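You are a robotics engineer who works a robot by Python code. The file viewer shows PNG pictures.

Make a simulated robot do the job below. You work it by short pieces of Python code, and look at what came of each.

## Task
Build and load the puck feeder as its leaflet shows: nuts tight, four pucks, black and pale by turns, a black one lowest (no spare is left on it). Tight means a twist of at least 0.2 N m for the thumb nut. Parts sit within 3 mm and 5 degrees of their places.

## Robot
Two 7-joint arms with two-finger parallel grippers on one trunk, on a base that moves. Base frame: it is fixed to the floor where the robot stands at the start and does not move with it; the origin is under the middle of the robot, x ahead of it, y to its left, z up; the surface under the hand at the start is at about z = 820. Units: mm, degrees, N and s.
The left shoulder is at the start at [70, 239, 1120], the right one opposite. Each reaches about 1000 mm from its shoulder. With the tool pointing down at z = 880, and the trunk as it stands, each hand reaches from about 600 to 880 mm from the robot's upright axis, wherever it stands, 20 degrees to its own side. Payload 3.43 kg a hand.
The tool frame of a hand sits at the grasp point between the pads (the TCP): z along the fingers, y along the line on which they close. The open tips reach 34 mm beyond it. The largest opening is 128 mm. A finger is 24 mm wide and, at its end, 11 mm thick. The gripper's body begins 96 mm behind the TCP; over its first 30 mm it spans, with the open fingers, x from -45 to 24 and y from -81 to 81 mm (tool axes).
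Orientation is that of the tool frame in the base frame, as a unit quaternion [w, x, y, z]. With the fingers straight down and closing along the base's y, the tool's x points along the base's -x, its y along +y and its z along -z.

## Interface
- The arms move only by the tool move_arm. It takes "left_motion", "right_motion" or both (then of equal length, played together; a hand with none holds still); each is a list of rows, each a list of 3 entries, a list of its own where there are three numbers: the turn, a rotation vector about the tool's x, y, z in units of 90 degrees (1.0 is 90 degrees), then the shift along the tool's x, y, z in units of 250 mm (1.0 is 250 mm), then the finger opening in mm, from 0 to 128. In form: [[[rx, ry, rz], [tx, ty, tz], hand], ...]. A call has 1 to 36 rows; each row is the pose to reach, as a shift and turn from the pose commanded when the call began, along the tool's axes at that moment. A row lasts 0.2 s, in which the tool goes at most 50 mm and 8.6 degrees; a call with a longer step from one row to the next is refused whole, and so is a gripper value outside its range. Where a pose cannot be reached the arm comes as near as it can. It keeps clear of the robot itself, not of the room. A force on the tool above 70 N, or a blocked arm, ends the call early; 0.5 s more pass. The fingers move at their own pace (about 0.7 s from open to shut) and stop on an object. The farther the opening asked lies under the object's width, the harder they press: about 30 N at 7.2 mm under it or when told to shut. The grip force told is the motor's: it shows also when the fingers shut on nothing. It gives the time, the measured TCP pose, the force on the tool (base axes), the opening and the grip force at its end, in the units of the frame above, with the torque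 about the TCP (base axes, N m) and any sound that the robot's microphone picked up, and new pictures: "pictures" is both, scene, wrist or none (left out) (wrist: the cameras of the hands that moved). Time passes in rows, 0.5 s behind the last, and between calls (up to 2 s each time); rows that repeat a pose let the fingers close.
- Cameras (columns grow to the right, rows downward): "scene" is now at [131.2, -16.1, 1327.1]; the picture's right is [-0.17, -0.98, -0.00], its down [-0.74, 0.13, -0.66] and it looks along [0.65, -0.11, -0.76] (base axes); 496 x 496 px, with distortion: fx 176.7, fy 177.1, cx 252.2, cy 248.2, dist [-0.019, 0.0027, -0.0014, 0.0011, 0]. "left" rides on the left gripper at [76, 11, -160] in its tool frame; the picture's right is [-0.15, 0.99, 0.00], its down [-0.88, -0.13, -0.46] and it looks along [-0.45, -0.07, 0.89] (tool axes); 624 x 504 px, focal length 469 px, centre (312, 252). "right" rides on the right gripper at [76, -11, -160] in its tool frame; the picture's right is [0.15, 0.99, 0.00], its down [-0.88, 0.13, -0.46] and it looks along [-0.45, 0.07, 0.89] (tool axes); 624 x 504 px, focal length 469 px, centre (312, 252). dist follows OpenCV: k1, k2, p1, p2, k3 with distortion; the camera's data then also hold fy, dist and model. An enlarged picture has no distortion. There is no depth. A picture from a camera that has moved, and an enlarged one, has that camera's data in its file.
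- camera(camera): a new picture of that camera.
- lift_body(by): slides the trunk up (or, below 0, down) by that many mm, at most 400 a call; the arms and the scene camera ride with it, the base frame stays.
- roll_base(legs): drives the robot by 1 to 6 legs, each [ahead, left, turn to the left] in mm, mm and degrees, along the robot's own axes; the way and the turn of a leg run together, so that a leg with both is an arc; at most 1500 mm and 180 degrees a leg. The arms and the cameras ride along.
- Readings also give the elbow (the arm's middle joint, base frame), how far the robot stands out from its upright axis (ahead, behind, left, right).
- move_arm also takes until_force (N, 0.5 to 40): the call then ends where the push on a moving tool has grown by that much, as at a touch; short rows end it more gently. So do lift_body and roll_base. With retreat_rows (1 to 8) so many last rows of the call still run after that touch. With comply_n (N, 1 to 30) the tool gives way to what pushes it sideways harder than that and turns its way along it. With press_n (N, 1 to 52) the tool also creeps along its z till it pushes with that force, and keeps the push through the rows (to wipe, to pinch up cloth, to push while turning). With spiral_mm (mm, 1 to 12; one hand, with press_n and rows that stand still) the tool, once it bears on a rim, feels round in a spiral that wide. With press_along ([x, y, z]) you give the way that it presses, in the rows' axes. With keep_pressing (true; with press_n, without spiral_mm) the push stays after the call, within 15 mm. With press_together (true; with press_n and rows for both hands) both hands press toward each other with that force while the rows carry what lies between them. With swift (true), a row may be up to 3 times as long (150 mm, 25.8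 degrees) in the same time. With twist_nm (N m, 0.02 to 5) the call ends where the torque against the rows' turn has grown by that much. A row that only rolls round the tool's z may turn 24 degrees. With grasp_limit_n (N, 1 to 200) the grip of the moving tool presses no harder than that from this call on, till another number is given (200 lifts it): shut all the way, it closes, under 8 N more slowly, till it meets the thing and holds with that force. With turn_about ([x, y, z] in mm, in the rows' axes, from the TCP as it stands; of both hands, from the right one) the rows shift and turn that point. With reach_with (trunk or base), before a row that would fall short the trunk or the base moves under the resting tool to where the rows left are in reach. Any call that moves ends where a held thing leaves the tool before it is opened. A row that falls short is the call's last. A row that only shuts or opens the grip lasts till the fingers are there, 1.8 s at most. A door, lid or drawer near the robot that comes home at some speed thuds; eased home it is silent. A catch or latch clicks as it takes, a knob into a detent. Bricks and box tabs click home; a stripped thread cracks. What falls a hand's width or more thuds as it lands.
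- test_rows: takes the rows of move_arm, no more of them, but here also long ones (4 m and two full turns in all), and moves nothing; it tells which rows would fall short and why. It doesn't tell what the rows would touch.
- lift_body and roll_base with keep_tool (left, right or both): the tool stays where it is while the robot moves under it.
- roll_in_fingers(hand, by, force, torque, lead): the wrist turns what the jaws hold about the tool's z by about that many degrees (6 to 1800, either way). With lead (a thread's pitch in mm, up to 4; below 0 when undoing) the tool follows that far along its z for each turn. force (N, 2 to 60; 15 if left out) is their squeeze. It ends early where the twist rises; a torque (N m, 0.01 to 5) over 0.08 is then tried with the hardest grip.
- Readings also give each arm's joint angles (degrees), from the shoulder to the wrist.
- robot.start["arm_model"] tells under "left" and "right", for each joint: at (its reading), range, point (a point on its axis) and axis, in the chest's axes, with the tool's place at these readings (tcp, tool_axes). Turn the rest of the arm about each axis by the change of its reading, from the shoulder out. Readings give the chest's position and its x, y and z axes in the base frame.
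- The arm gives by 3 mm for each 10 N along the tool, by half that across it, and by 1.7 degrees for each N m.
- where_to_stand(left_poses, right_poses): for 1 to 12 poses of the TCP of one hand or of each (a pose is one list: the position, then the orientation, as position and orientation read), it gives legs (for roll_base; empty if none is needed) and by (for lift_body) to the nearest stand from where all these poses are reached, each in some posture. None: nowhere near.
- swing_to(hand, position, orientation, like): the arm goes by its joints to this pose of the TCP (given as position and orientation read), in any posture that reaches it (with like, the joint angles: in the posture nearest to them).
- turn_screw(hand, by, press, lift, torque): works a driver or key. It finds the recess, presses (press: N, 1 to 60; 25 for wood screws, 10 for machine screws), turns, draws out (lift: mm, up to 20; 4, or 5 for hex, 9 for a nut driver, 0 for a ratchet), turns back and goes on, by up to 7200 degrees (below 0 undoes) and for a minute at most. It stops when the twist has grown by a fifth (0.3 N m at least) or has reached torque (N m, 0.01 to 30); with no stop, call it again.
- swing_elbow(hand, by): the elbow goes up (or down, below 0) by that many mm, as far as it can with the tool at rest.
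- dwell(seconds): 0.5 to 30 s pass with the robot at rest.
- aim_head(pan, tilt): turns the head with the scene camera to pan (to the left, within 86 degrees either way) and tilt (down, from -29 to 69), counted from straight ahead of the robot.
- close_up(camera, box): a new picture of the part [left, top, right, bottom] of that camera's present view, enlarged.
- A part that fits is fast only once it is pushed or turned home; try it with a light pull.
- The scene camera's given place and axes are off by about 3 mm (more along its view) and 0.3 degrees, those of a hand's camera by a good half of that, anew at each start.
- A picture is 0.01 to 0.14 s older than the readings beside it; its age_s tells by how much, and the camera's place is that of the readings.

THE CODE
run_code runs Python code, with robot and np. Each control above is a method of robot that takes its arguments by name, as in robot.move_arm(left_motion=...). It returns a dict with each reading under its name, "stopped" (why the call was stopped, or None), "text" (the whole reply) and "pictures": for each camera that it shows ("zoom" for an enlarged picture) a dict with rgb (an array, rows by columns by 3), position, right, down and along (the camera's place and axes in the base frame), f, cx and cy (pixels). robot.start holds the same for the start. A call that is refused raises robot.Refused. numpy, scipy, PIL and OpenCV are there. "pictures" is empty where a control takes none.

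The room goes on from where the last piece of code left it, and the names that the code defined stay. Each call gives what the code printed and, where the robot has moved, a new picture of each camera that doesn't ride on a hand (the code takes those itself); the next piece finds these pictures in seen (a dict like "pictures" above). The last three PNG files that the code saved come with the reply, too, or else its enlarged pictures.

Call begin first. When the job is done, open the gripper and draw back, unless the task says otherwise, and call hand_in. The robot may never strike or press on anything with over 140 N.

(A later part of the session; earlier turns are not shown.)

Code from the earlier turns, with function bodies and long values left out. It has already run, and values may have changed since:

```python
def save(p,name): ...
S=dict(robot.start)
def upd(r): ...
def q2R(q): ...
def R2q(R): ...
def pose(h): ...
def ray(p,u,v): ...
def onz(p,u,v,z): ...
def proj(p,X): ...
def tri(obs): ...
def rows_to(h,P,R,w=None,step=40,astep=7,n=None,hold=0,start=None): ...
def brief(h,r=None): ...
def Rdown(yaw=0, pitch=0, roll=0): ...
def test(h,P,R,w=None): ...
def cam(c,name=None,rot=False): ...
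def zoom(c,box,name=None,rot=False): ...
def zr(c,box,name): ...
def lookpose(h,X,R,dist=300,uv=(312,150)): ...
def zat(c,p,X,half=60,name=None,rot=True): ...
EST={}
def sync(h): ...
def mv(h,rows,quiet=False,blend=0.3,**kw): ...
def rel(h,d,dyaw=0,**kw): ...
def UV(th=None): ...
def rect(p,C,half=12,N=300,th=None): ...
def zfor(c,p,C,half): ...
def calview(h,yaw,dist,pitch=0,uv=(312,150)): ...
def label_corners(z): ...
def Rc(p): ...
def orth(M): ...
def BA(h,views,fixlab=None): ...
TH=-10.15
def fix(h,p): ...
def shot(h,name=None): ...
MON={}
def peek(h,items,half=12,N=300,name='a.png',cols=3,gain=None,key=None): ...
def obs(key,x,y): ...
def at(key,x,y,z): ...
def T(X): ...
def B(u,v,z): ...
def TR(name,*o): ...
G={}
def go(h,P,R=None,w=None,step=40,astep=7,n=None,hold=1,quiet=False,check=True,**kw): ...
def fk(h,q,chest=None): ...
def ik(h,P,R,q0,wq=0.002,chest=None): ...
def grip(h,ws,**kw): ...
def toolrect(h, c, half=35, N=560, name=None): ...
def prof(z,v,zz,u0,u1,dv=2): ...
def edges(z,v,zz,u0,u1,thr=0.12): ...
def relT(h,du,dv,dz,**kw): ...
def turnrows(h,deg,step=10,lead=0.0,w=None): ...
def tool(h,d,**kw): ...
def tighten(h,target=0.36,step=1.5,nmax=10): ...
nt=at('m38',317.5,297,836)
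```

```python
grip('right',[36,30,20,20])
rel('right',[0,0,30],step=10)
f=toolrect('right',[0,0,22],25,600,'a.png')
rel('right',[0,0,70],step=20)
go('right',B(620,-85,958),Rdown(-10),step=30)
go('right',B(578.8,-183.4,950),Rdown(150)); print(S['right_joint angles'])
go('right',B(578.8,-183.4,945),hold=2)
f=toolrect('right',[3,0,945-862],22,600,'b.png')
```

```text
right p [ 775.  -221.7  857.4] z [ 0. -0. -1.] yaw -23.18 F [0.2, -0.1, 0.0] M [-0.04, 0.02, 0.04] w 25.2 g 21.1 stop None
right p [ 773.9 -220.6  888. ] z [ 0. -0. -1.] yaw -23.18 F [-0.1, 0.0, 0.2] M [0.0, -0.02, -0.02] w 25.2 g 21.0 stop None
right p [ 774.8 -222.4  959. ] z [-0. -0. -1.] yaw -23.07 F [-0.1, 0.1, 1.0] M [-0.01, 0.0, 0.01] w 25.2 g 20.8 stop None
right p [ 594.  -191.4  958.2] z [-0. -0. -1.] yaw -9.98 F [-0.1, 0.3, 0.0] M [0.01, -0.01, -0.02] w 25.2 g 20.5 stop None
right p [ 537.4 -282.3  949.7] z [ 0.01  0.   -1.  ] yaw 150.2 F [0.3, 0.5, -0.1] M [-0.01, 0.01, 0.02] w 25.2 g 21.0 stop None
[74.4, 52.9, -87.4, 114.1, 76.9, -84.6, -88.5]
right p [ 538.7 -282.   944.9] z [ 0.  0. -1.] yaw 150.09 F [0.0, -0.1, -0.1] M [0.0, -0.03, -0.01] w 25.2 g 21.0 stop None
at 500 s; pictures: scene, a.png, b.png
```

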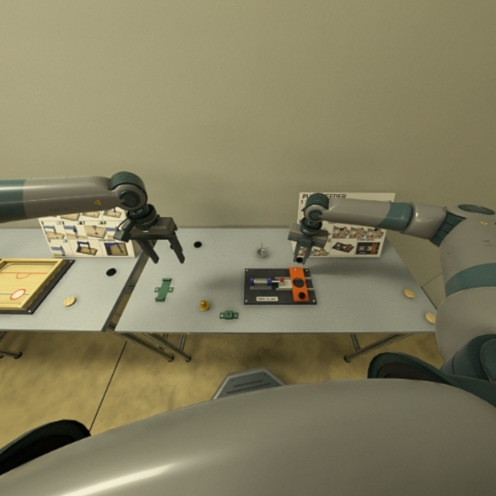

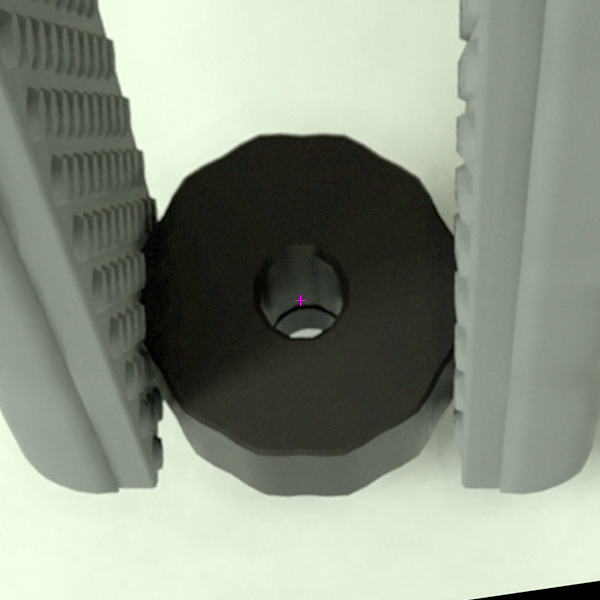

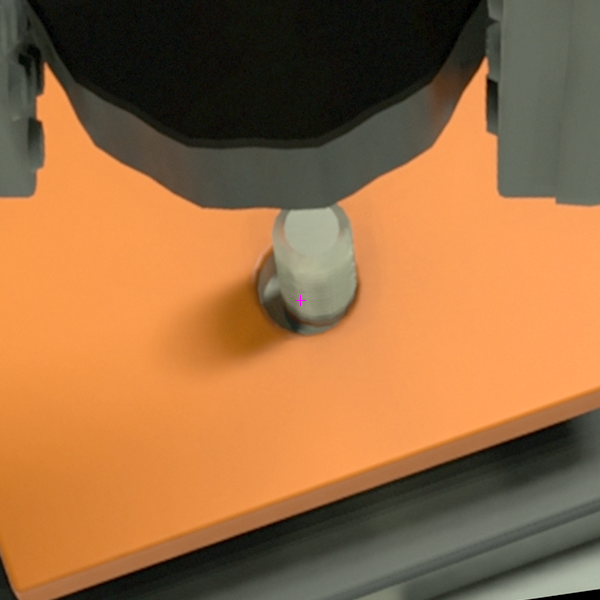

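```python
G['studF2']=pose('right')[0]
peek('right',dict(c=list(B(578.8,-183.2,849.5))+[36],s=list(B(578.8,-183.2,862))+[12]),N=500,name='b.png')
tool('right',[-1.4,-0.8,0],hold=0)
rel('right',[0,0,-39],step=8,hold=3)
peek('right',dict(c=list(B(578.8,-183.2,849.5))+[36]),N=720,name='a.png')
z=MON['m40']['rec'][0][1]; P,R=z['tool']; print(T(P),T(P+R@[-0.5,-0.1,38]))
```

```text
montage m39 cam [ 608.76 -311.6  1104.68]
right p [ 537.8 -281.   944. ] z [ 0.  0. -1.] yaw 150.09 F [0.1, 0.3, -0.6] M [0.0, -0.02, 0.01] w 25.2 g 20.8 stop None
right p [ 536.9 -281.2  905.3] z [ 0.  0. -1.] yaw 150.09 F [0.1, -0.5, -1.2] M [-0.01, -0.01, 0.0] w 25.2 g 20.4 stop None
montage m40 cam [ 607.62 -310.47 1065.85]
[ 578.11 -182.55  905.49] [ 577.76 -182.24  867.49]
at 503 s; pictures: scene, b.png, a.png
```

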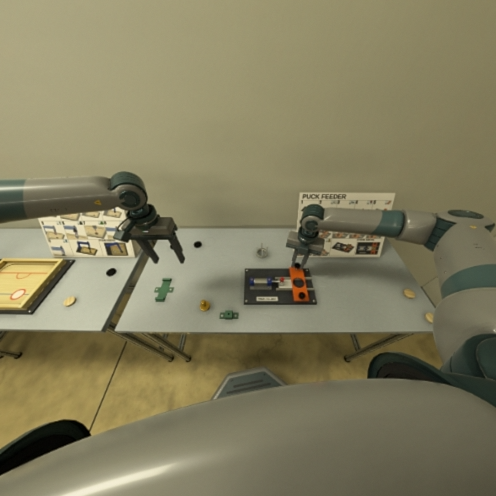

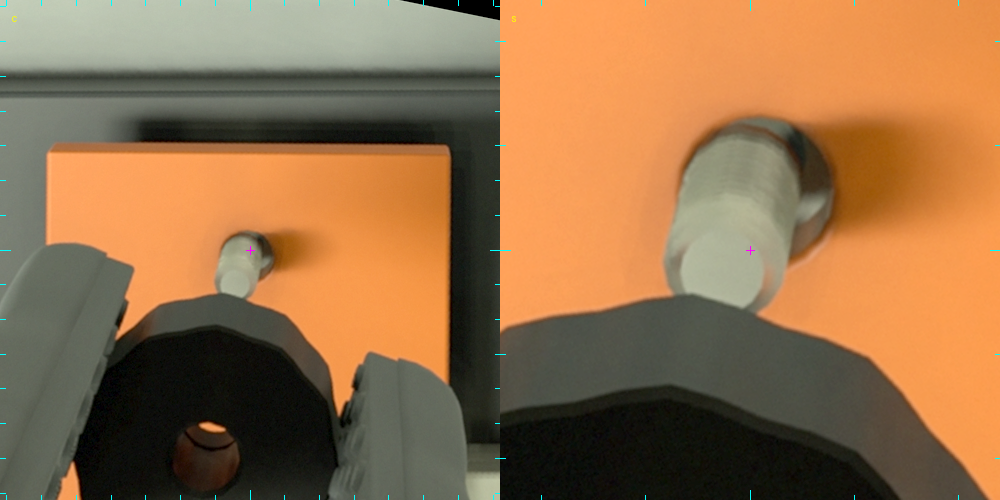

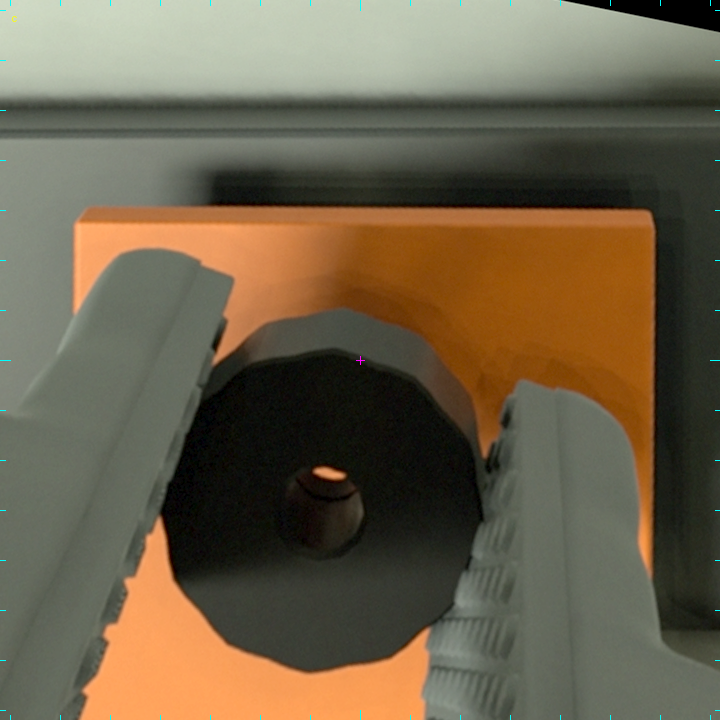

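```python
s=T(at('m39',722,270,862)); c39=(T(at('m39',47,152,849.5))+T(at('m39',451,154,849.5)))/2
c40=(T(at('m40',75,223,849.5))+T(at('m40',655,226,849.5)))/2
stud=c40+(s-c39); nutw=T(P+R@[-0.5,-0.1,38]); d=stud-nutw; print(stud,nutw,d)
relT('right',d[0],d[1],0,hold=1)
r=rel('right',[0,0,-18],step=0.7,hold=0,until_force=3)
print(T(pose('right')[0]))
```

```text
[ 577.42 -182.5   862.  ] [ 577.76 -182.24  867.49] [-0.34 -0.26 -5.49]
right p [ 537.6 -283.1  905.6] z [ 0.  0. -1.] yaw 150.09 F [0.3, 0.1, -0.9] M [-0.03, 0.04, -0.02] w 25.2 g 21.6 stop None
  >> stopped in row 24 (right hand) : the force on the tool changed by as much as was asked; the commanded pose now lies on the row's line, as far along as the tool got
right p [ 537.1 -281.   890.5] z [ 0.  0. -1.] yaw 150.09 F [0.6, 0.3, -0.5] M [0.03, -0.02, 0.0] w 25.2 g 21.3 stop stopped in row 24 (right hand): the force on the tool changed by as much as was asked; the commanded pose now lies on the row's line, as far along as the tool got
[ 578.21 -181.95  890.5 ]
at 509 s; pictures: scene
```

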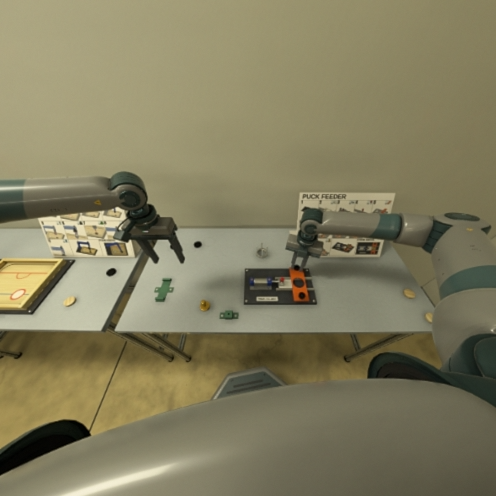

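```python
rows=[[[0,0,0],[0,0,0],20.0]]*4+turnrows('right',216,12)
print(robot.test_rows(right_motion=rows)['text'])
r=mv('right',rows,press_n=4,twist_nm=0.15); print(S['right_joint angles'])
f=toolrect('right',[0,0,22],25,500,'a.png')
grip('right',[28,34,36])
mv('right',turnrows('right',-120,15)+[turnrows('right',-120,15)[-1]]*2)
f=toolrect('right',[0,0,22],25,600,'b.png'); print(T(pose('right')[0]))
```

```text
every row is in reach
right p [ 537.6 -281.1  889.6] z [ 0.  0. -1.] yaw -65.6 F [1.3, 2.5, 2.5] M [-0.08, -0.03, 0.04] w 25.2 g 21.2 stop None
[49.7, 48.1, -62.2, 110.4, 64.4, -94.7, 120.3]
right p [ 537.6 -281.2  889.6] z [-0.01 -0.   -1.  ] yaw -65.82 F [0.9, 0.8, -0.1] M [-0.01, 0.02, 0.01] w 35.7 g 0.3 stop None
right p [ 536.2 -283.5  889.3] z [ 0.    0.01 -1.  ] yaw 54.26 F [-0.8, 0.5, 1.4] M [-0.01, 0.0, -0.02] w 35.7 g 0.0 stop None
[ 577.77 -184.57  889.3 ]
at 518 s; pictures: scene, a.png, b.png
```

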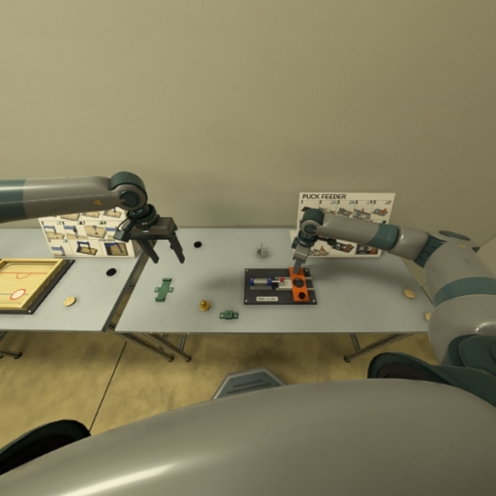

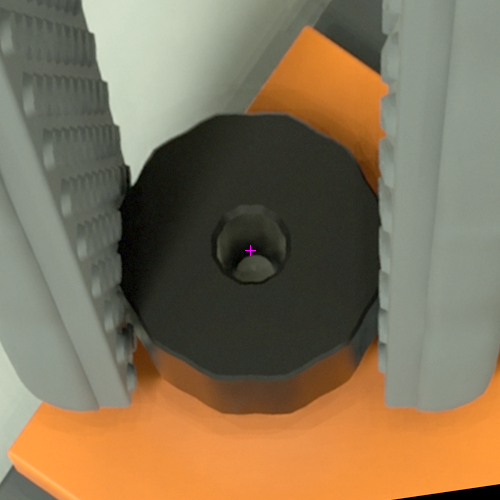

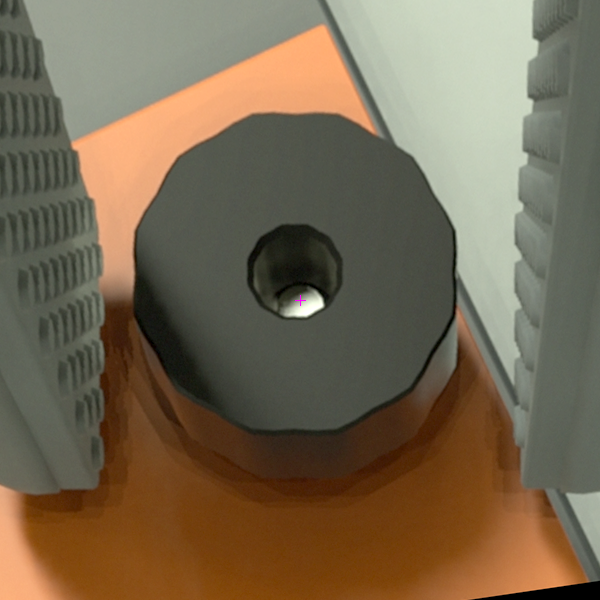

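```python
tool('right',[-1.3,0.5,-1.2],hold=2)
f=toolrect('right',[0,0,22],25,400,'b.png')
r=upd(robot.roll_in_fingers(hand='right',by=1620,force=15,torque=0.38,lead=1.0)); sync('right'); print(r['text'][r['text'].find('right_position'):])
f=toolrect('right',[0,0,22],25,600,'a.png'); print(T(pose('right')[0]))
```

```text
right p [ 537.3 -281.3  890.5] z [-0.    0.01 -1.  ] yaw 54.0 F [-0.1, 0.3, -0.3] M [-0.02, 0.02, 0.01] w 35.7 g 0.0 stop None
right_position: [537.9, -280.9, 886.3]
right_orientation: [-0.001, 0.742, 0.67, -0.002]
right_force: [-0.1, -0.4, -0.9]
right_mean force: [-0.08, 0.09, -0.19]
right_moment: [0.03, 0.01, -0.01]
right_width: 40.2
right_gripper_force: 0.0
right_joint angles: [30.4, 33.8, -30.2, 110.0, 47.8, -115.5, 136.0]
right_elbow: [282.9, -464.1, 999.7]
trunk travel left (down, up): [-781.0, 159.0]
robot x, y, heading: [-2.4, -2.5, -0.1]
stands out: [605.0, 299.0, 587.0, 550.0]
chest position: [5.0, -0.5, 1300.5]
chest axes: [[1.0, 0.0, -0.0038], [0.0, 1.0, 0.0], [0.0038, 0.0, 1.0]]
head pan, tilt: [-9.9, 48.9]
fingers rolled: 1200.0
strokes: 9
stopped: it turns too hard, or the strokes slip, at about 0.24 N m
[ 578.98 -181.71  886.3 ]
at 595 s; pictures: scene, b.png, a.png
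```

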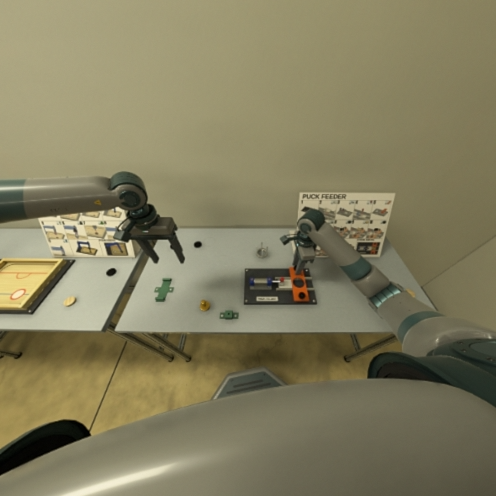

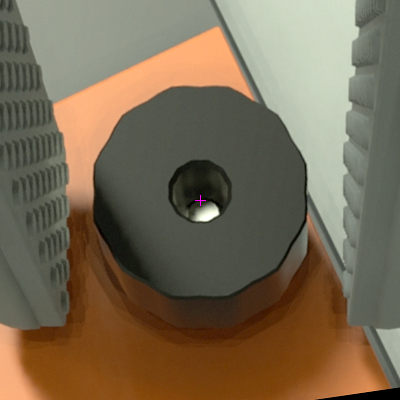

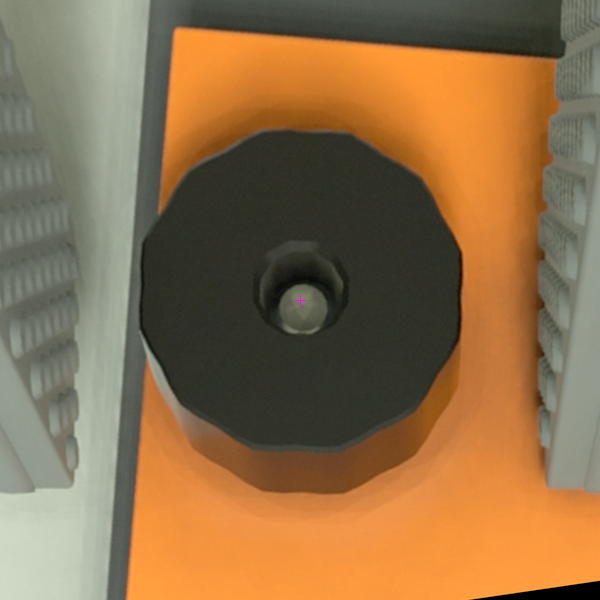

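```python
r=upd(robot.swing_elbow(hand='right',by=150)); sync('right'); print(S['right_joint angles'],S['right_elbow'])
yaw0=np.degrees(np.arctan2(-pose('right')[1][1,0],-pose('right')[1][0,0])); print(yaw0)
go('right',EST['right'][0]+[0,0,1.0],Rdown(yaw0+90-1.0),astep=8,hold=2)
f=toolrect('right',[0,0,22],25,600,'a.png')
```

```text
[57.0, 49.9, -73.2, 110.0, 67.4, -88.7, 153.2] [328.0, -547.1, 1146.0]
-95.83794475674264
right p [ 537.9 -281.   886.8] z [-0.  0. -1.] yaw -6.88 F [-0.2, -0.1, -0.1] M [0.0, -0.02, 0.0] w 36.3 g 0.1 stop None
at 599 s; pictures: scene, a.png
```

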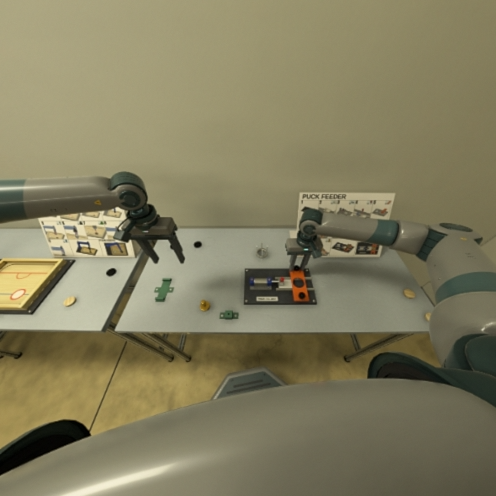

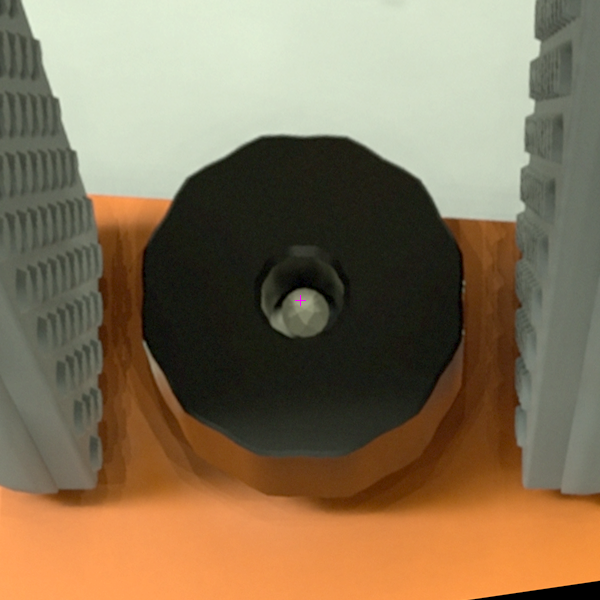

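```python
grip('right',[32,27,14,14])
for i in range(6):
    r=mv('right',turnrows('right',15,1.0),twist_nm=0.42,blend=0)
    if r['stopped'] or S['right_moment'][2]>0.33: break
f=toolrect('right',[0,0,22],25,500,'a.png')
```

```text
right p [ 538.1 -282.7  887.4] z [-0.  0. -1.] yaw -6.65 F [-0.8, -0.6, -0.6] M [0.04, -0.05, -0.01] w 25.4 g 30.4 stop None
right p [ 538.1 -282.7  887.4] z [-0. -0. -1.] yaw -21.2 F [-0.1, -0.1, -1.3] M [0.02, 0.01, 0.25] w 25.4 g 29.8 stop None
right p [ 538.1 -282.9  887.4] z [-0.  0. -1.] yaw -36.11 F [0.5, 1.9, -1.1] M [-0.04, 0.01, 0.3] w 25.4 g 29.8 stop None
right p [ 538.  -282.9  887.4] z [ 0.  0. -1.] yaw -51.44 F [-0.6, 0.4, -1.0] M [0.03, -0.04, 0.17] w 25.4 g 29.8 stop None
right p [ 537.8 -282.8  887.4] z [ 0. -0. -1.] yaw -65.92 F [-0.7, 1.4, 0.1] M [-0.03, -0.06, 0.37] w 25.4 g 29.3 stop None
at 616 s; pictures: scene, a.png
```

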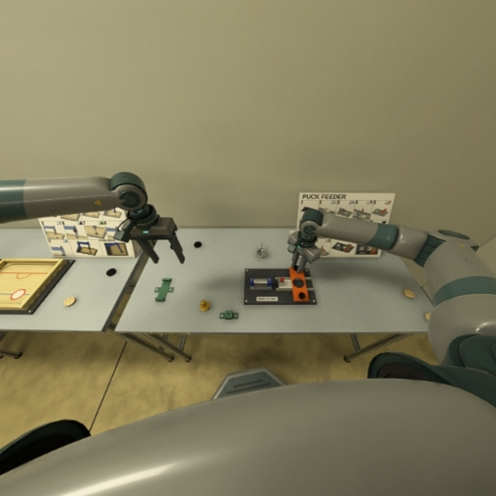

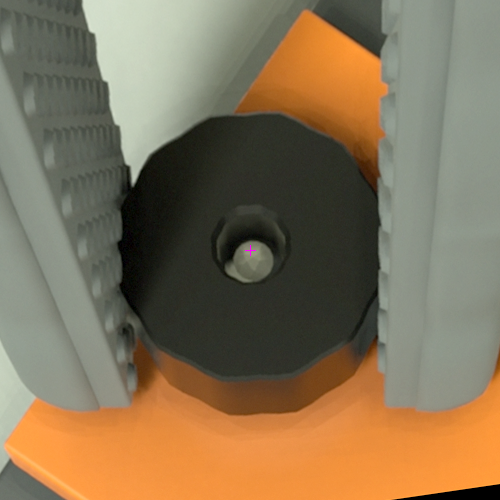

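```python
upd(robot.dwell(seconds=1.5))
grip('right',[28,34,40])
rel('right',[0,0,40],step=12)
go('right',B(448.3,-183.2,927),Rdown(-21),w=40,step=25,hold=1)
go('right',B(448.3,-183.2,887.5),step=8,hold=3)
f=toolrect('right',[0,0,22],25,600,'a.png')
```

```text
right p [ 538.6 -282.5  887.7] z [-0. -0. -1.] yaw -66.84 F [0.1, -0.1, -0.2] M [-0.02, 0.02, -0.04] w 40.1 g 0.0 stop None
right p [ 534.9 -280.1  926.9] z [ 0. -0. -1.] yaw -66.9 F [0.3, 0.1, -0.7] M [-0.01, 0.03, -0.02] w 40.1 g 0.1 stop None
right p [ 406.8 -259.8  927.3] z [ 0.01  0.   -1.  ] yaw -21.09 F [-0.2, 0.9, 0.3] M [-0.02, 0.01, -0.01] w 40.1 g 0.1 stop None
right p [ 408.4 -259.3  887.6] z [ 0.  0. -1.] yaw -21.2 F [0.1, 0.6, 0.2] M [0.02, 0.02, -0.02] w 40.1 g 0.1 stop None
at 624 s; pictures: scene, a.png
```

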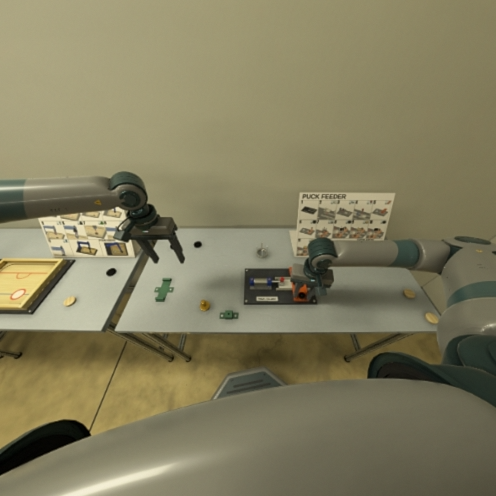

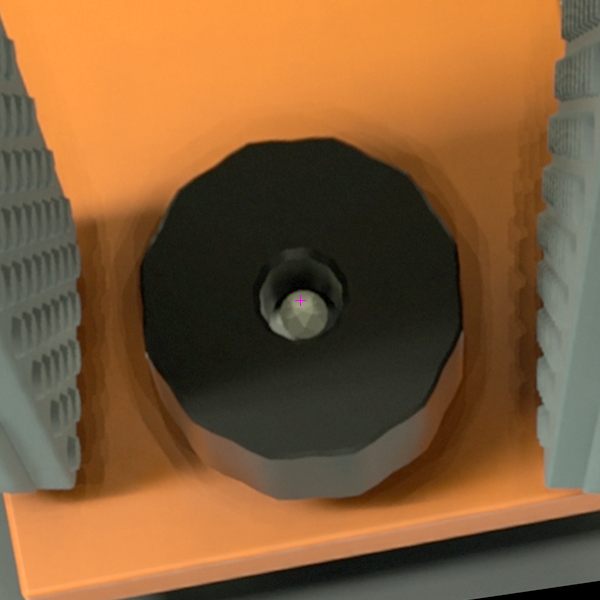

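```python
rel('right',[0,0,0],dyaw=3,hold=1)
grip('right',[32,27,14,14])
r=mv('right',turnrows('right',7,1.0),twist_nm=0.45,blend=0)
upd(robot.dwell(seconds=1.5))
grip('right',[28,34,40])
rel('right',[0,0,60],step=12)
```

```text
right p [ 408.4 -259.3  887.7] z [ 0.  0. -1.] yaw -18.19 F [-0.5, -0.1, -0.6] M [-0.03, -0.02, 0.01] w 40.1 g 0.0 stop None
right p [ 408.4 -259.3  887.9] z [ 0.    0.01 -1.  ] yaw -18.06 F [0.8, 2.2, 0.0] M [0.07, -0.03, 0.03] w 25.3 g 29.8 stop None
right p [ 408.4 -259.2  887.9] z [-0.  0. -1.] yaw -23.77 F [-1.3, 0.8, -0.2] M [0.05, 0.05, 0.41] w 25.4 g 30.2 stop None
right p [ 409.3 -260.4  888.8] z [-0. -0. -1.] yaw -25.07 F [0.1, -0.5, 0.0] M [0.0, 0.0, 0.03] w 40.2 g 0.2 stop None
right p [ 409.4 -257.5  948.8] z [-0.  0. -1.] yaw -25.07 F [-0.1, -0.8, 0.1] M [0.02, -0.01, -0.01] w 40.2 g 0.1 stop None
at 632 s; pictures: scene
```

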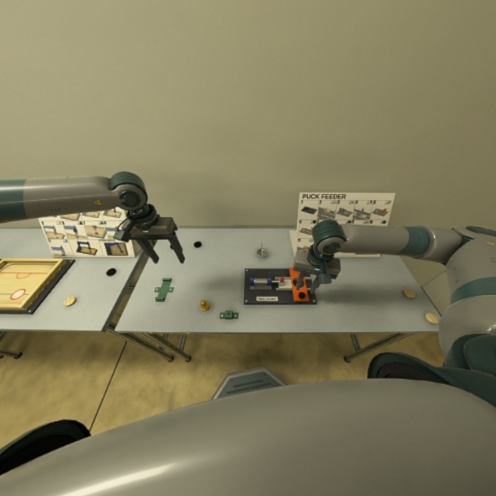

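```python
cg=B(690.5,-31.6,832)
R=Rdown(-18.6,22); P=lookpose('right',cg+[0,0,15],R,290,(312,190)); print(T(P)); go('right',B(520,-100,975),Rdown(-18.6,10),w=100); go('right',P,R,w=100,hold=2)
peek('right',dict(c=list(cg+B(22,0,0))+[58]),N=696,name='a.png')
R=Rdown(-18.6); go('right',B(725,-31.6,975),R,hold=3)
peek('right',dict(c=list(cg+B(5,0,0))+[45]),N=720,name='b.png')
```

```text
[630.34 -24.52 943.63]
right p [ 493.7 -188.1  975. ] z [ 0.16 -0.06 -0.98] yaw -18.48 F [-0.2, 0.5, 0.0] M [0.02, -0.03, -0.02] w 99.9 g 0.1 stop None
right p [ 615.2 -133.6  942.1] z [ 0.35 -0.12 -0.93] yaw -18.73 F [-0.4, 0.0, 0.0] M [-0.03, -0.01, 0.0] w 99.9 g 0.1 stop None
montage m41 cam [ 488.84 -102.2  1063.09]
right p [ 707.2 -159.4  974.7] z [-0. -0. -1.] yaw -18.53 F [-0.3, 0.2, 0.0] M [-0.02, 0.04, -0.02] w 99.9 g 0.1 stop None
montage m42 cam [ 632.69 -145.28 1135.02]
at 637 s; pictures: scene, a.png, b.png
```

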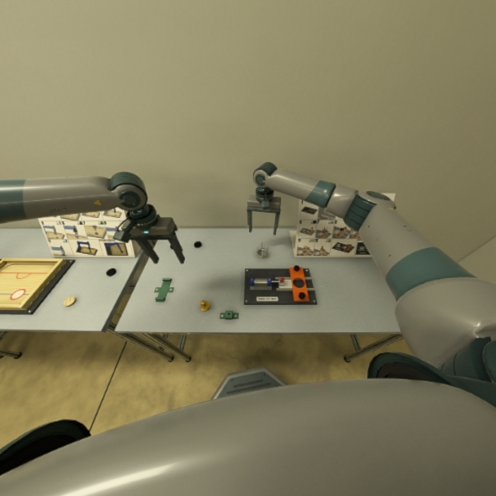

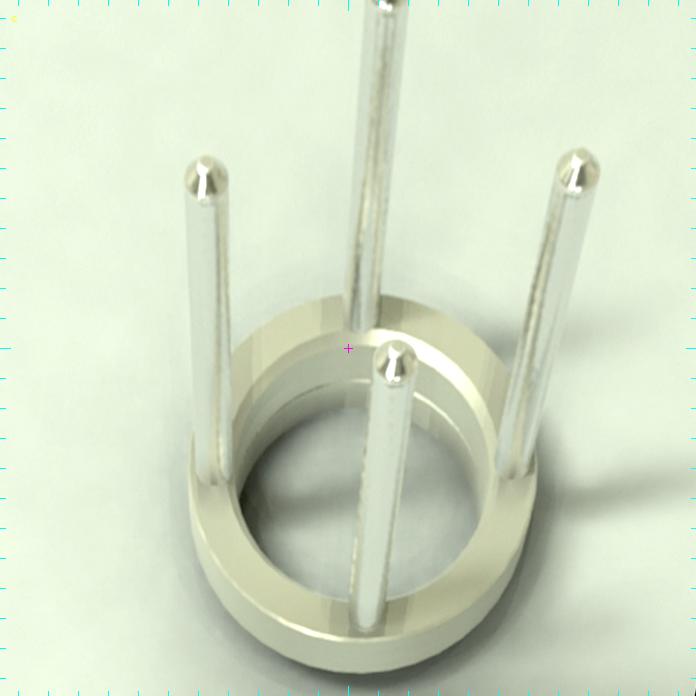

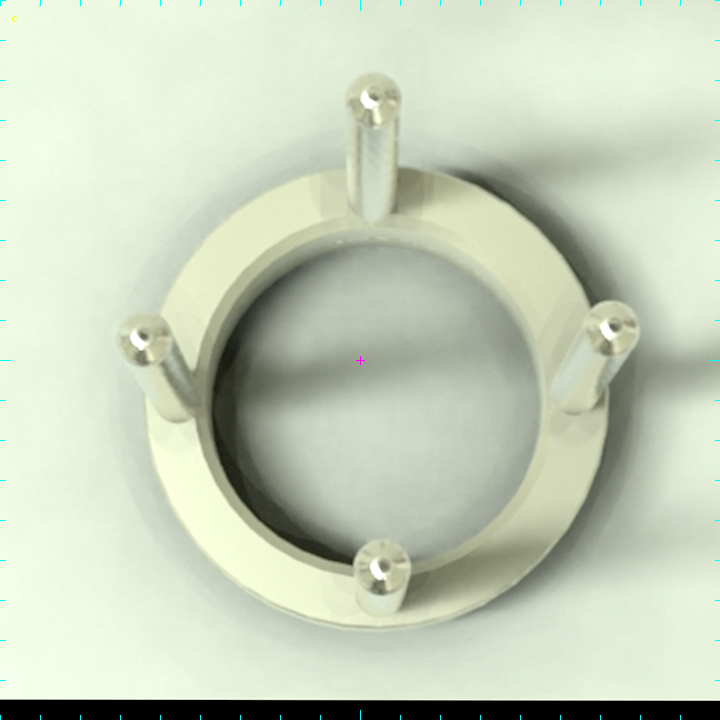

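```python
a=TR('tipL',('m41',205,162),('m42',143,335)); b=TR('tipR',('m41',579,154),('m42',614,325)); c_=TR('tipN',('m41',398,346),('m42',384,566))
ring=TR('ring centre',('m41',363,466),('m42',377,397))
print(np.degrees(np.arctan2(T(b-a)[0],-T(b-a)[1])), np.linalg.norm(b-a), T((a+b)/2))
for zz in(822,824,826,828): print(zz,T(at('m41',362,673,zz)))
print(T(at('m41',362,640,ring[2])))
```

```text
tipL [690.26  -9.1  882.38] [0.13 0.13]
tipR [691.33 -58.02 882.33] [0.04 0.04]
tipN [666.17 -34.23 882.49] [0.14 0.14]
ring centre [690.47 -33.78 834.83] [0.08 0.08]
1.2484091649652147 48.934632373304694 [690.8  -33.56 882.36]
822 [665.22 -34.78 822.  ]
824 [663.84 -34.61 824.  ]
826 [662.47 -34.44 826.  ]
828 [661.09 -34.27 828.  ]
[661.82 -33.69 834.83]
at 637 s; pictures: none, as the robot has not moved
```

```python
cg=B(690.6,-33.7,834.5)
R=Rdown(TH-43.75)
go('right',[cg[0],cg[1],930],R,w=76,hold=1)
go('right',[cg[0],cg[1],861.8],R,w=76,step=10,hold=3); print(S['right_joint angles'])
f=toolrect('right',[0,0,27.3],45,720,'a.png')
```

```text
right p [ 675.1 -155.2  929.8] z [-0.   -0.01 -1.  ] yaw -53.74 F [-0.3, 0.3, -0.3] M [0.0, 0.02, -0.01] w 76.2 g 0.1 stop None
right p [ 675.9 -154.8  862.2] z [-0.   -0.01 -1.  ] yaw -53.74 F [-0.1, 0.2, -1.4] M [-0.01, 0.02, -0.02] w 76.2 g 0.1 stop None
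[65.4, 25.7, -78.7, 78.1, 68.1, -85.8, 104.9]
at 641 s; pictures: scene, a.png
```

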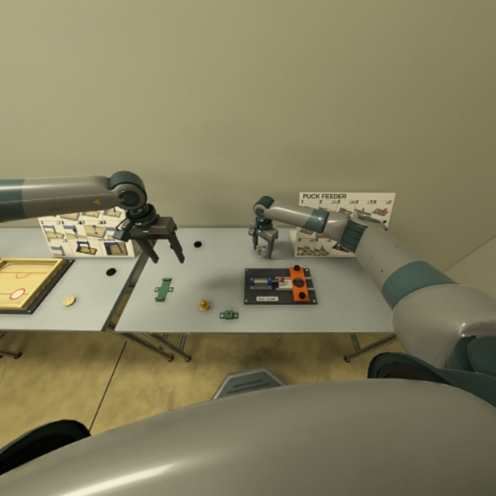

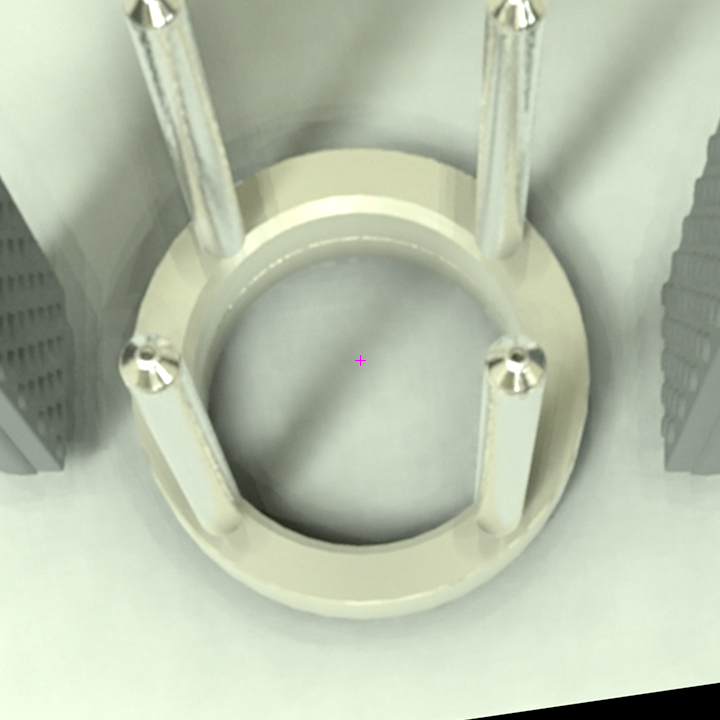

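```python
tool('right',[1.6,0,0.3],hold=1)
grip('right',[68,62,57,49,49])
rel('right',[0,0,25],step=8)
f=toolrect('right',[0,0,27.3],45,720,'a.png')
```

```text
right p [ 674.4 -155.1  862.1] z [-0. -0. -1.] yaw -53.75 F [0.4, -0.5, -0.5] M [-0.01, -0.02, -0.03] w 76.2 g 0.2 stop None
right p [ 674.1 -154.9  862.1] z [ 0. -0. -1.] yaw -53.75 F [0.5, -0.5, 0.5] M [-0.01, -0.01, -0.01] w 57.3 g 28.2 stop None
right p [ 673.4 -153.4  887.2] z [ 0. -0. -1.] yaw -53.75 F [-0.1, 0.1, -0.4] M [-0.01, 0.0, -0.02] w 57.3 g 27.8 stop None
at 645 s; pictures: scene, a.png
```

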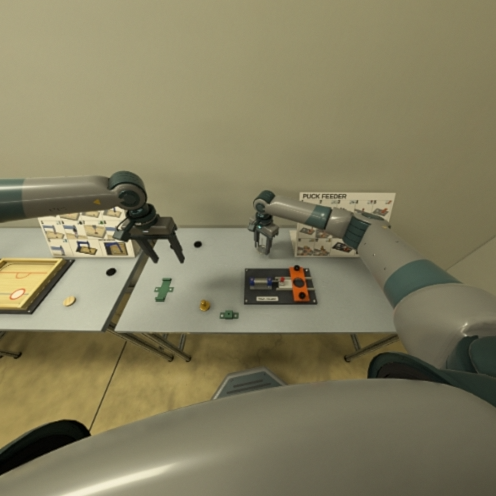

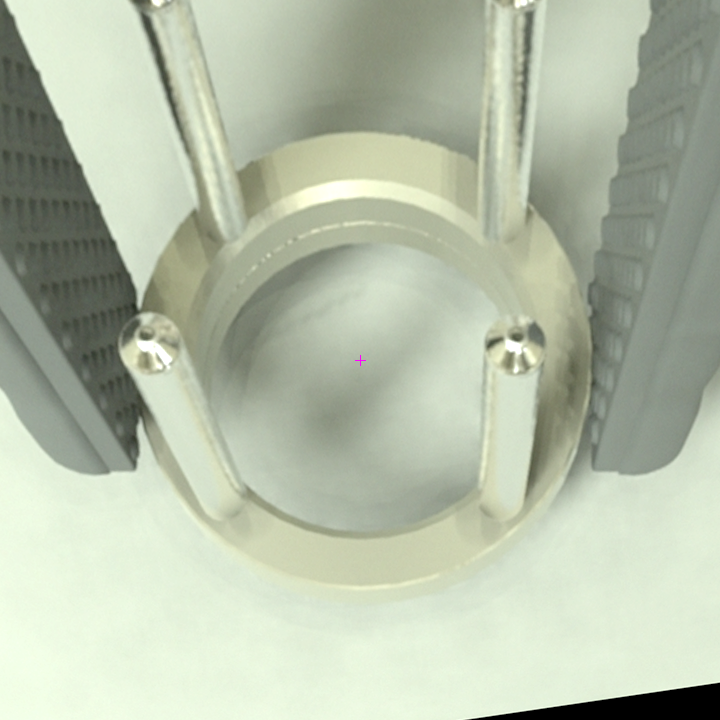

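```python
rel('right',[0,0,62],step=20)
go('right',B(513.1,-182.6,948),Rdown(TH+0.8),step=25,hold=2)
peek('right',dict(c=list(B(505,-183.2,849.5))+[48]),N=768,name='b.png')
go('right',B(513.1,-182.6,898),step=10,hold=3)
peek('right',dict(c=list(B(505,-183.2,849.5))+[48]),N=768,name='a.png')
```

```text
right p [ 672.  -153.2  948.7] z [ 0. -0. -1.] yaw -53.75 F [-0.3, -0.6, -1.3] M [0.0, 0.01, 0.0] w 57.3 g 27.7 stop None
right p [ 473.1 -270.3  948.9] z [ 0.    0.01 -1.  ] yaw -9.29 F [-0.4, 0.4, -0.1] M [0.03, -0.02, 0.01] w 57.3 g 28.5 stop None
montage m43 cam [ 396.13 -269.17 1108.73]
right p [ 471.6 -270.3  897.2] z [ 0.    0.01 -1.  ] yaw -9.29 F [-0.5, 1.1, -0.6] M [-0.03, 0.0, 0.0] w 57.3 g 28.3 stop None
montage m44 cam [ 394.89 -268.91 1057.25]
at 651 s; pictures: scene, b.png, a.png
```

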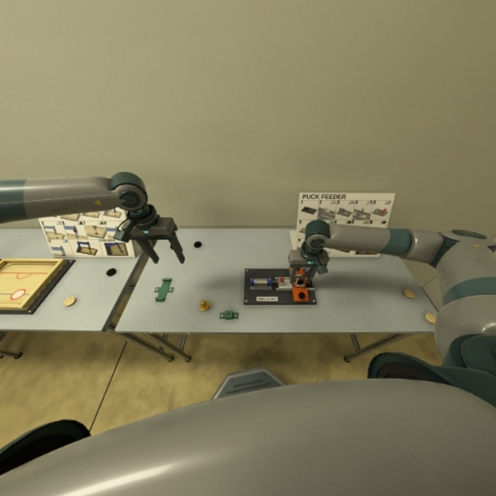

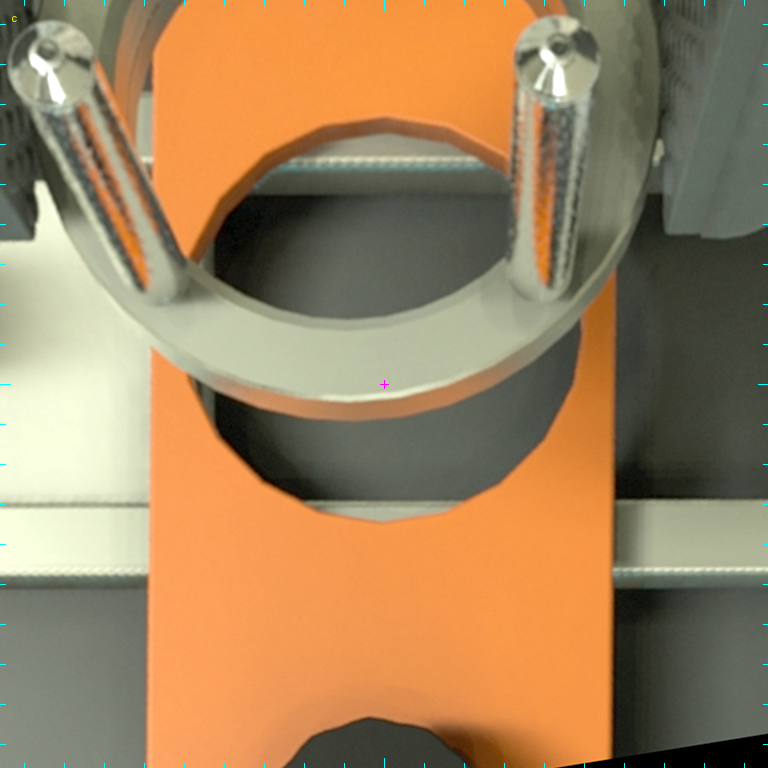

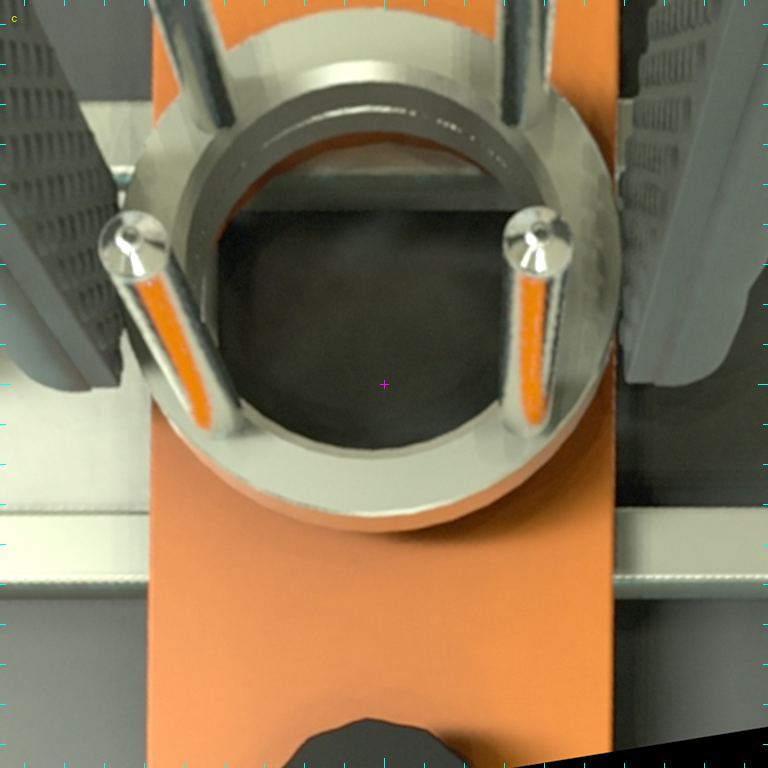

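```python
hole43=(T(at('m43',387,117,849.5))+T(at('m43',384,522,849.5)))/2; nut43=T(at('m43',371,717,865.5)); nut44=T(at('m44',369,718,865.5))
hole44=hole43+(nut44-nut43); print(hole43,nut43,nut44,hole44)
print('bridge mid v',(T(at('m44',151,420,849.5))+T(at('m44',614,420,849.5)))/2)
P,R=MON['m44']['p']['tool']; rz=P[2]-27.7
rc=(T(at('m44',372,7,rz))+T(at('m44',372,515,rz)))/2; rc2=T(P+R@[0,-0.6,27.7]); print(rc,rc2,T(P+R@[0,-0.6,42]))
```

```text
[ 513.06 -183.39  849.5 ] [ 461.77 -182.41  865.5 ] [ 461.16 -182.39  865.5 ] [ 512.45 -183.36  849.5 ]
bridge mid v [ 500.5  -183.01  849.5 ]
[ 512.27 -182.99  869.47] [ 512.1  -183.04  869.47] [ 512.12 -182.96  855.17]
at 651 s; pictures: none, as the robot has not moved
```

```python
relT('right',0.25,-0.3,0,hold=1)
r=rel('right',[0,0,-18],step=0.8,hold=0,until_force=5)
peek('right',dict(c=list(B(510,-183.2,857.5))+[44]),N=704,name='a.png')
```

```text
right p [ 471.6 -270.4  897.2] z [ 0.    0.01 -1.  ] yaw -9.29 F [0.8, -0.2, -0.9] M [0.03, 0.01, -0.01] w 57.3 g 27.5 stop None
  >> stopped in row 18 (right hand) : the force on the tool changed by as much as was asked; the commanded pose now lies on the row's line, as far along as the tool got
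right p [ 472.8 -271.3  886.9] z [ 0.  0. -1.] yaw -9.29 F [0.4, -0.5, -1.0] M [0.03, -0.03, -0.01] w 57.3 g 28.1 stop stopped in row 18 (right hand): the force on the tool changed by as much as was asked; the commanded pose now lies on the row's line, as far along as the tool got
montage m45 cam [ 395.87 -269.76 1047.04]
at 656 s; pictures: scene, a.png
```

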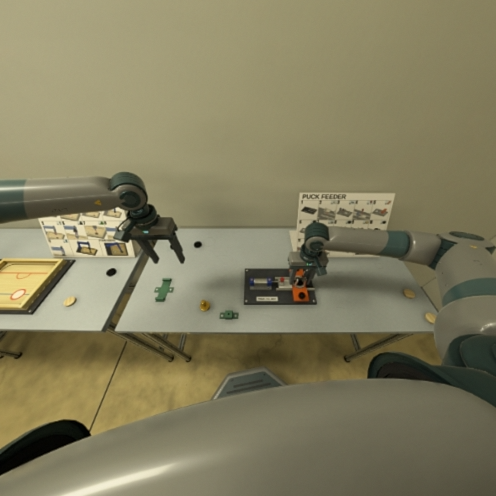

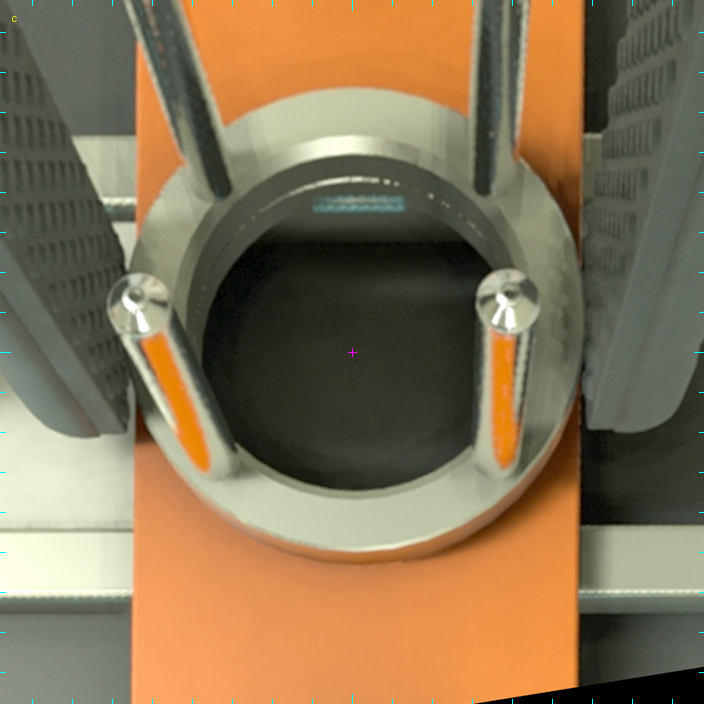

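```python
r=rel('right',[0,0,-5],step=0.5,hold=0,until_force=8)
grip('right',[58,62,66,70])
rel('right',[0,0,70],step=10)
R=Rdown(80,38); P=lookpose('right',B(513,-183,856),R,290,(312,200)); print(T(P)); go('right',B(513,-260,975),Rdown(50,10),w=100); go('right',P,R,w=100,hold=2)
p=shot('right','b.png'); zat('right',p,B(513,-183,862),140,'a.png');
```

```text
>> stopped in row 9 (right hand) : the force on the tool changed by as much as was asked; the commanded pose now lies on the row's line, as far along as the tool got
right p [ 472.9 -271.3  886.9] z [-0.  0. -1.] yaw -9.18 F [-1.9, 0.8, 1.0] M [-0.01, 0.04, -0.02] w 57.3 g 27.9 stop stopped in row 9 (right hand): the force on the tool changed by as much as was asked; the commanded pose now lies on the row's line, as far along as the tool got
right p [ 473.8 -270.   886.1] z [ 0.  0. -1.] yaw -9.29 F [0.2, 0.3, -0.1] M [0.02, 0.02, -0.02] w 70.3 g 0.1 stop None
right p [ 473.2 -271.1  955.3] z [ 0.01  0.   -1.  ] yaw -9.29 F [0.4, -0.2, -0.3] M [0.03, 0.0, 0.0] w 70.3 g 0.1 stop None
[ 515.89 -270.99  927.05]
right p [ 458.7 -345.9  975.2] z [ 0.12  0.14 -0.98] yaw 49.9 F [0.9, -0.2, 0.0] M [-0.02, 0.02, -0.06] w 99.6 g 0.0 stop None
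right p [ 458.9 -358.6  925.1] z [ 0.11  0.61 -0.79] yaw 80.02 F [0.2, -0.8, 0.1] M [-0.01, 0.0, -0.04] w 99.6 g 0.0 stop None
at 666 s; pictures: scene, b.png, a.png
```

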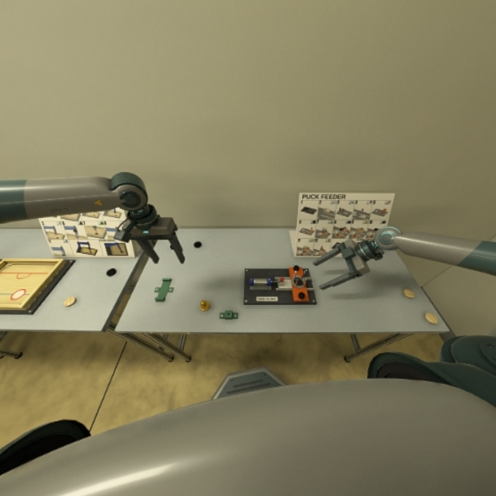

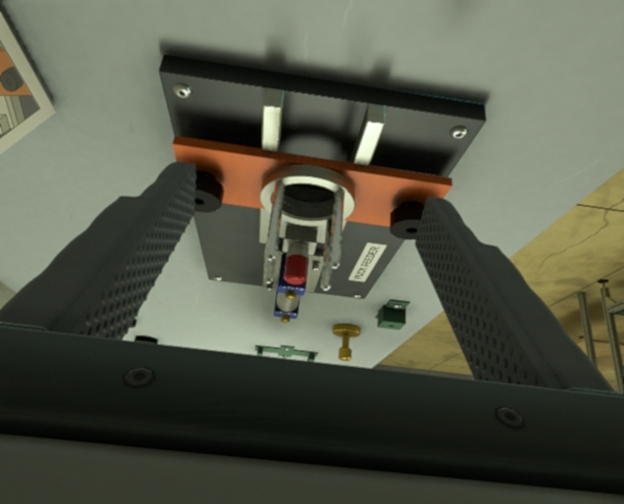

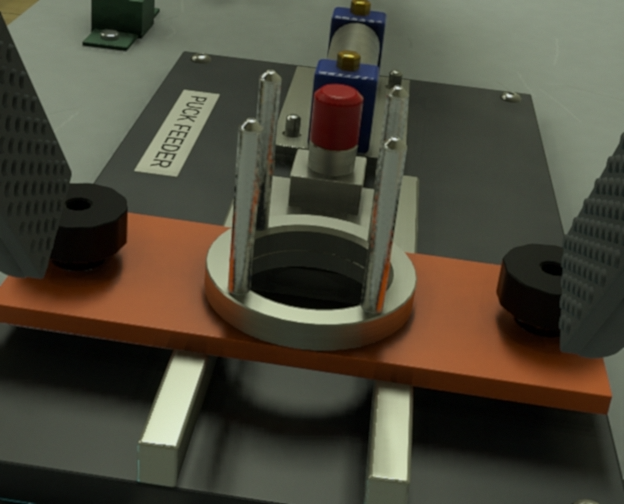

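```python
go('right',B(510,-330,960),Rdown(40,10),w=70)
go('right',B(500,-440,950),Rdown(-10),w=70); print(S['right_joint angles'])
r=upd(robot.lift_body(by=-60,keep_tool='right')); sync('right'); sync('left'); print(S['right_joint angles'],S['chest position'])
b2=B(748.8,298.6,830)
go('left',[b2[0],b2[1],915],Rdown(TH),w=62,hold=3); print(S['left_joint angles'])
peek('left',dict(b=list(b2)+[32]),N=640,name='a.png')
```

```text
right p [ 442.8 -412.9  959.8] z [ 0.14  0.11 -0.98] yaw 39.81 F [-0.4, 0.9, -0.6] M [0.01, -0.01, 0.02] w 70.6 g 0.0 stop None
right p [ 414.5 -521.1  947.6] z [ 0. -0. -1.] yaw -9.76 F [0.7, -0.4, 0.2] M [0.04, 0.02, 0.04] w 70.6 g 0.1 stop None
[56.9, 87.0, -75.1, 118.1, 79.5, -74.5, 42.1]
[67.9, 88.8, -77.3, 120.1, 84.6, -81.8, 41.9] [3.6, -1.4, 1245.2]
left p [792.9 164.5 916.1] z [-0. -0. -1.] yaw -9.76 F [0.0, 0.9, -0.9] M [-0.02, 0.0, 0.01] w 62.0 g 0.1 stop None
[87.0, 14.9, -101.7, 47.8, -83.6, 78.5, -157.2]
montage m46 cam [ 720.14  189.28 1075.31]
at 674 s; pictures: scene, a.png
```

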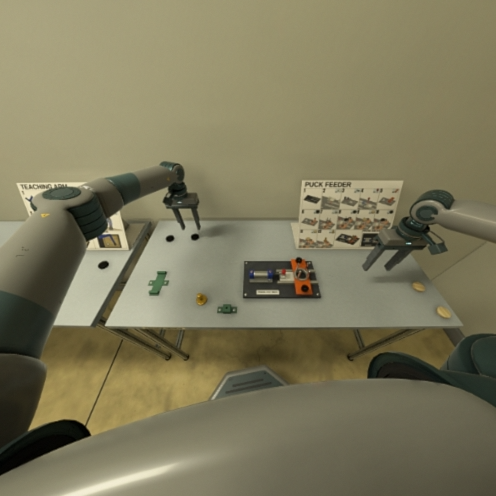

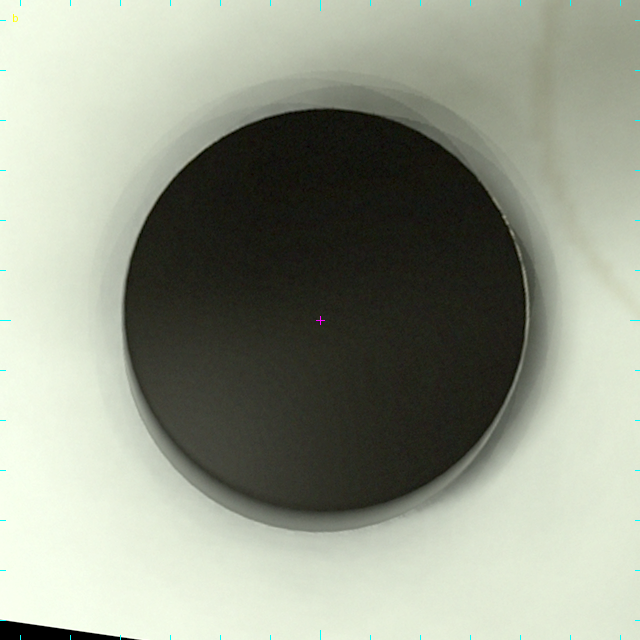

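```python
c=at('m46',326,310,830); print(T(c))
go('left',[c[0],c[1],875],Rdown(TH),w=58,step=15,hold=0)
go('left',[c[0],c[1],857.5],w=58,step=6,hold=3)
f=toolrect('left',[0,0,27.5],32,640,'a.png')
```

```text
[749.8 298.  830. ]
left p [792.  161.6 875.2] z [-0. -0. -1.] yaw -10.33 F [-0.2, -0.2, -0.1] M [0.0, -0.06, -0.01] w 57.8 g 0.1 stop None
left p [791.6 160.2 858.6] z [-0. -0. -1.] yaw -10.33 F [-0.1, -0.1, -0.3] M [0.0, 0.01, 0.01] w 57.8 g 0.1 stop None
at 676 s; pictures: scene, a.png
```

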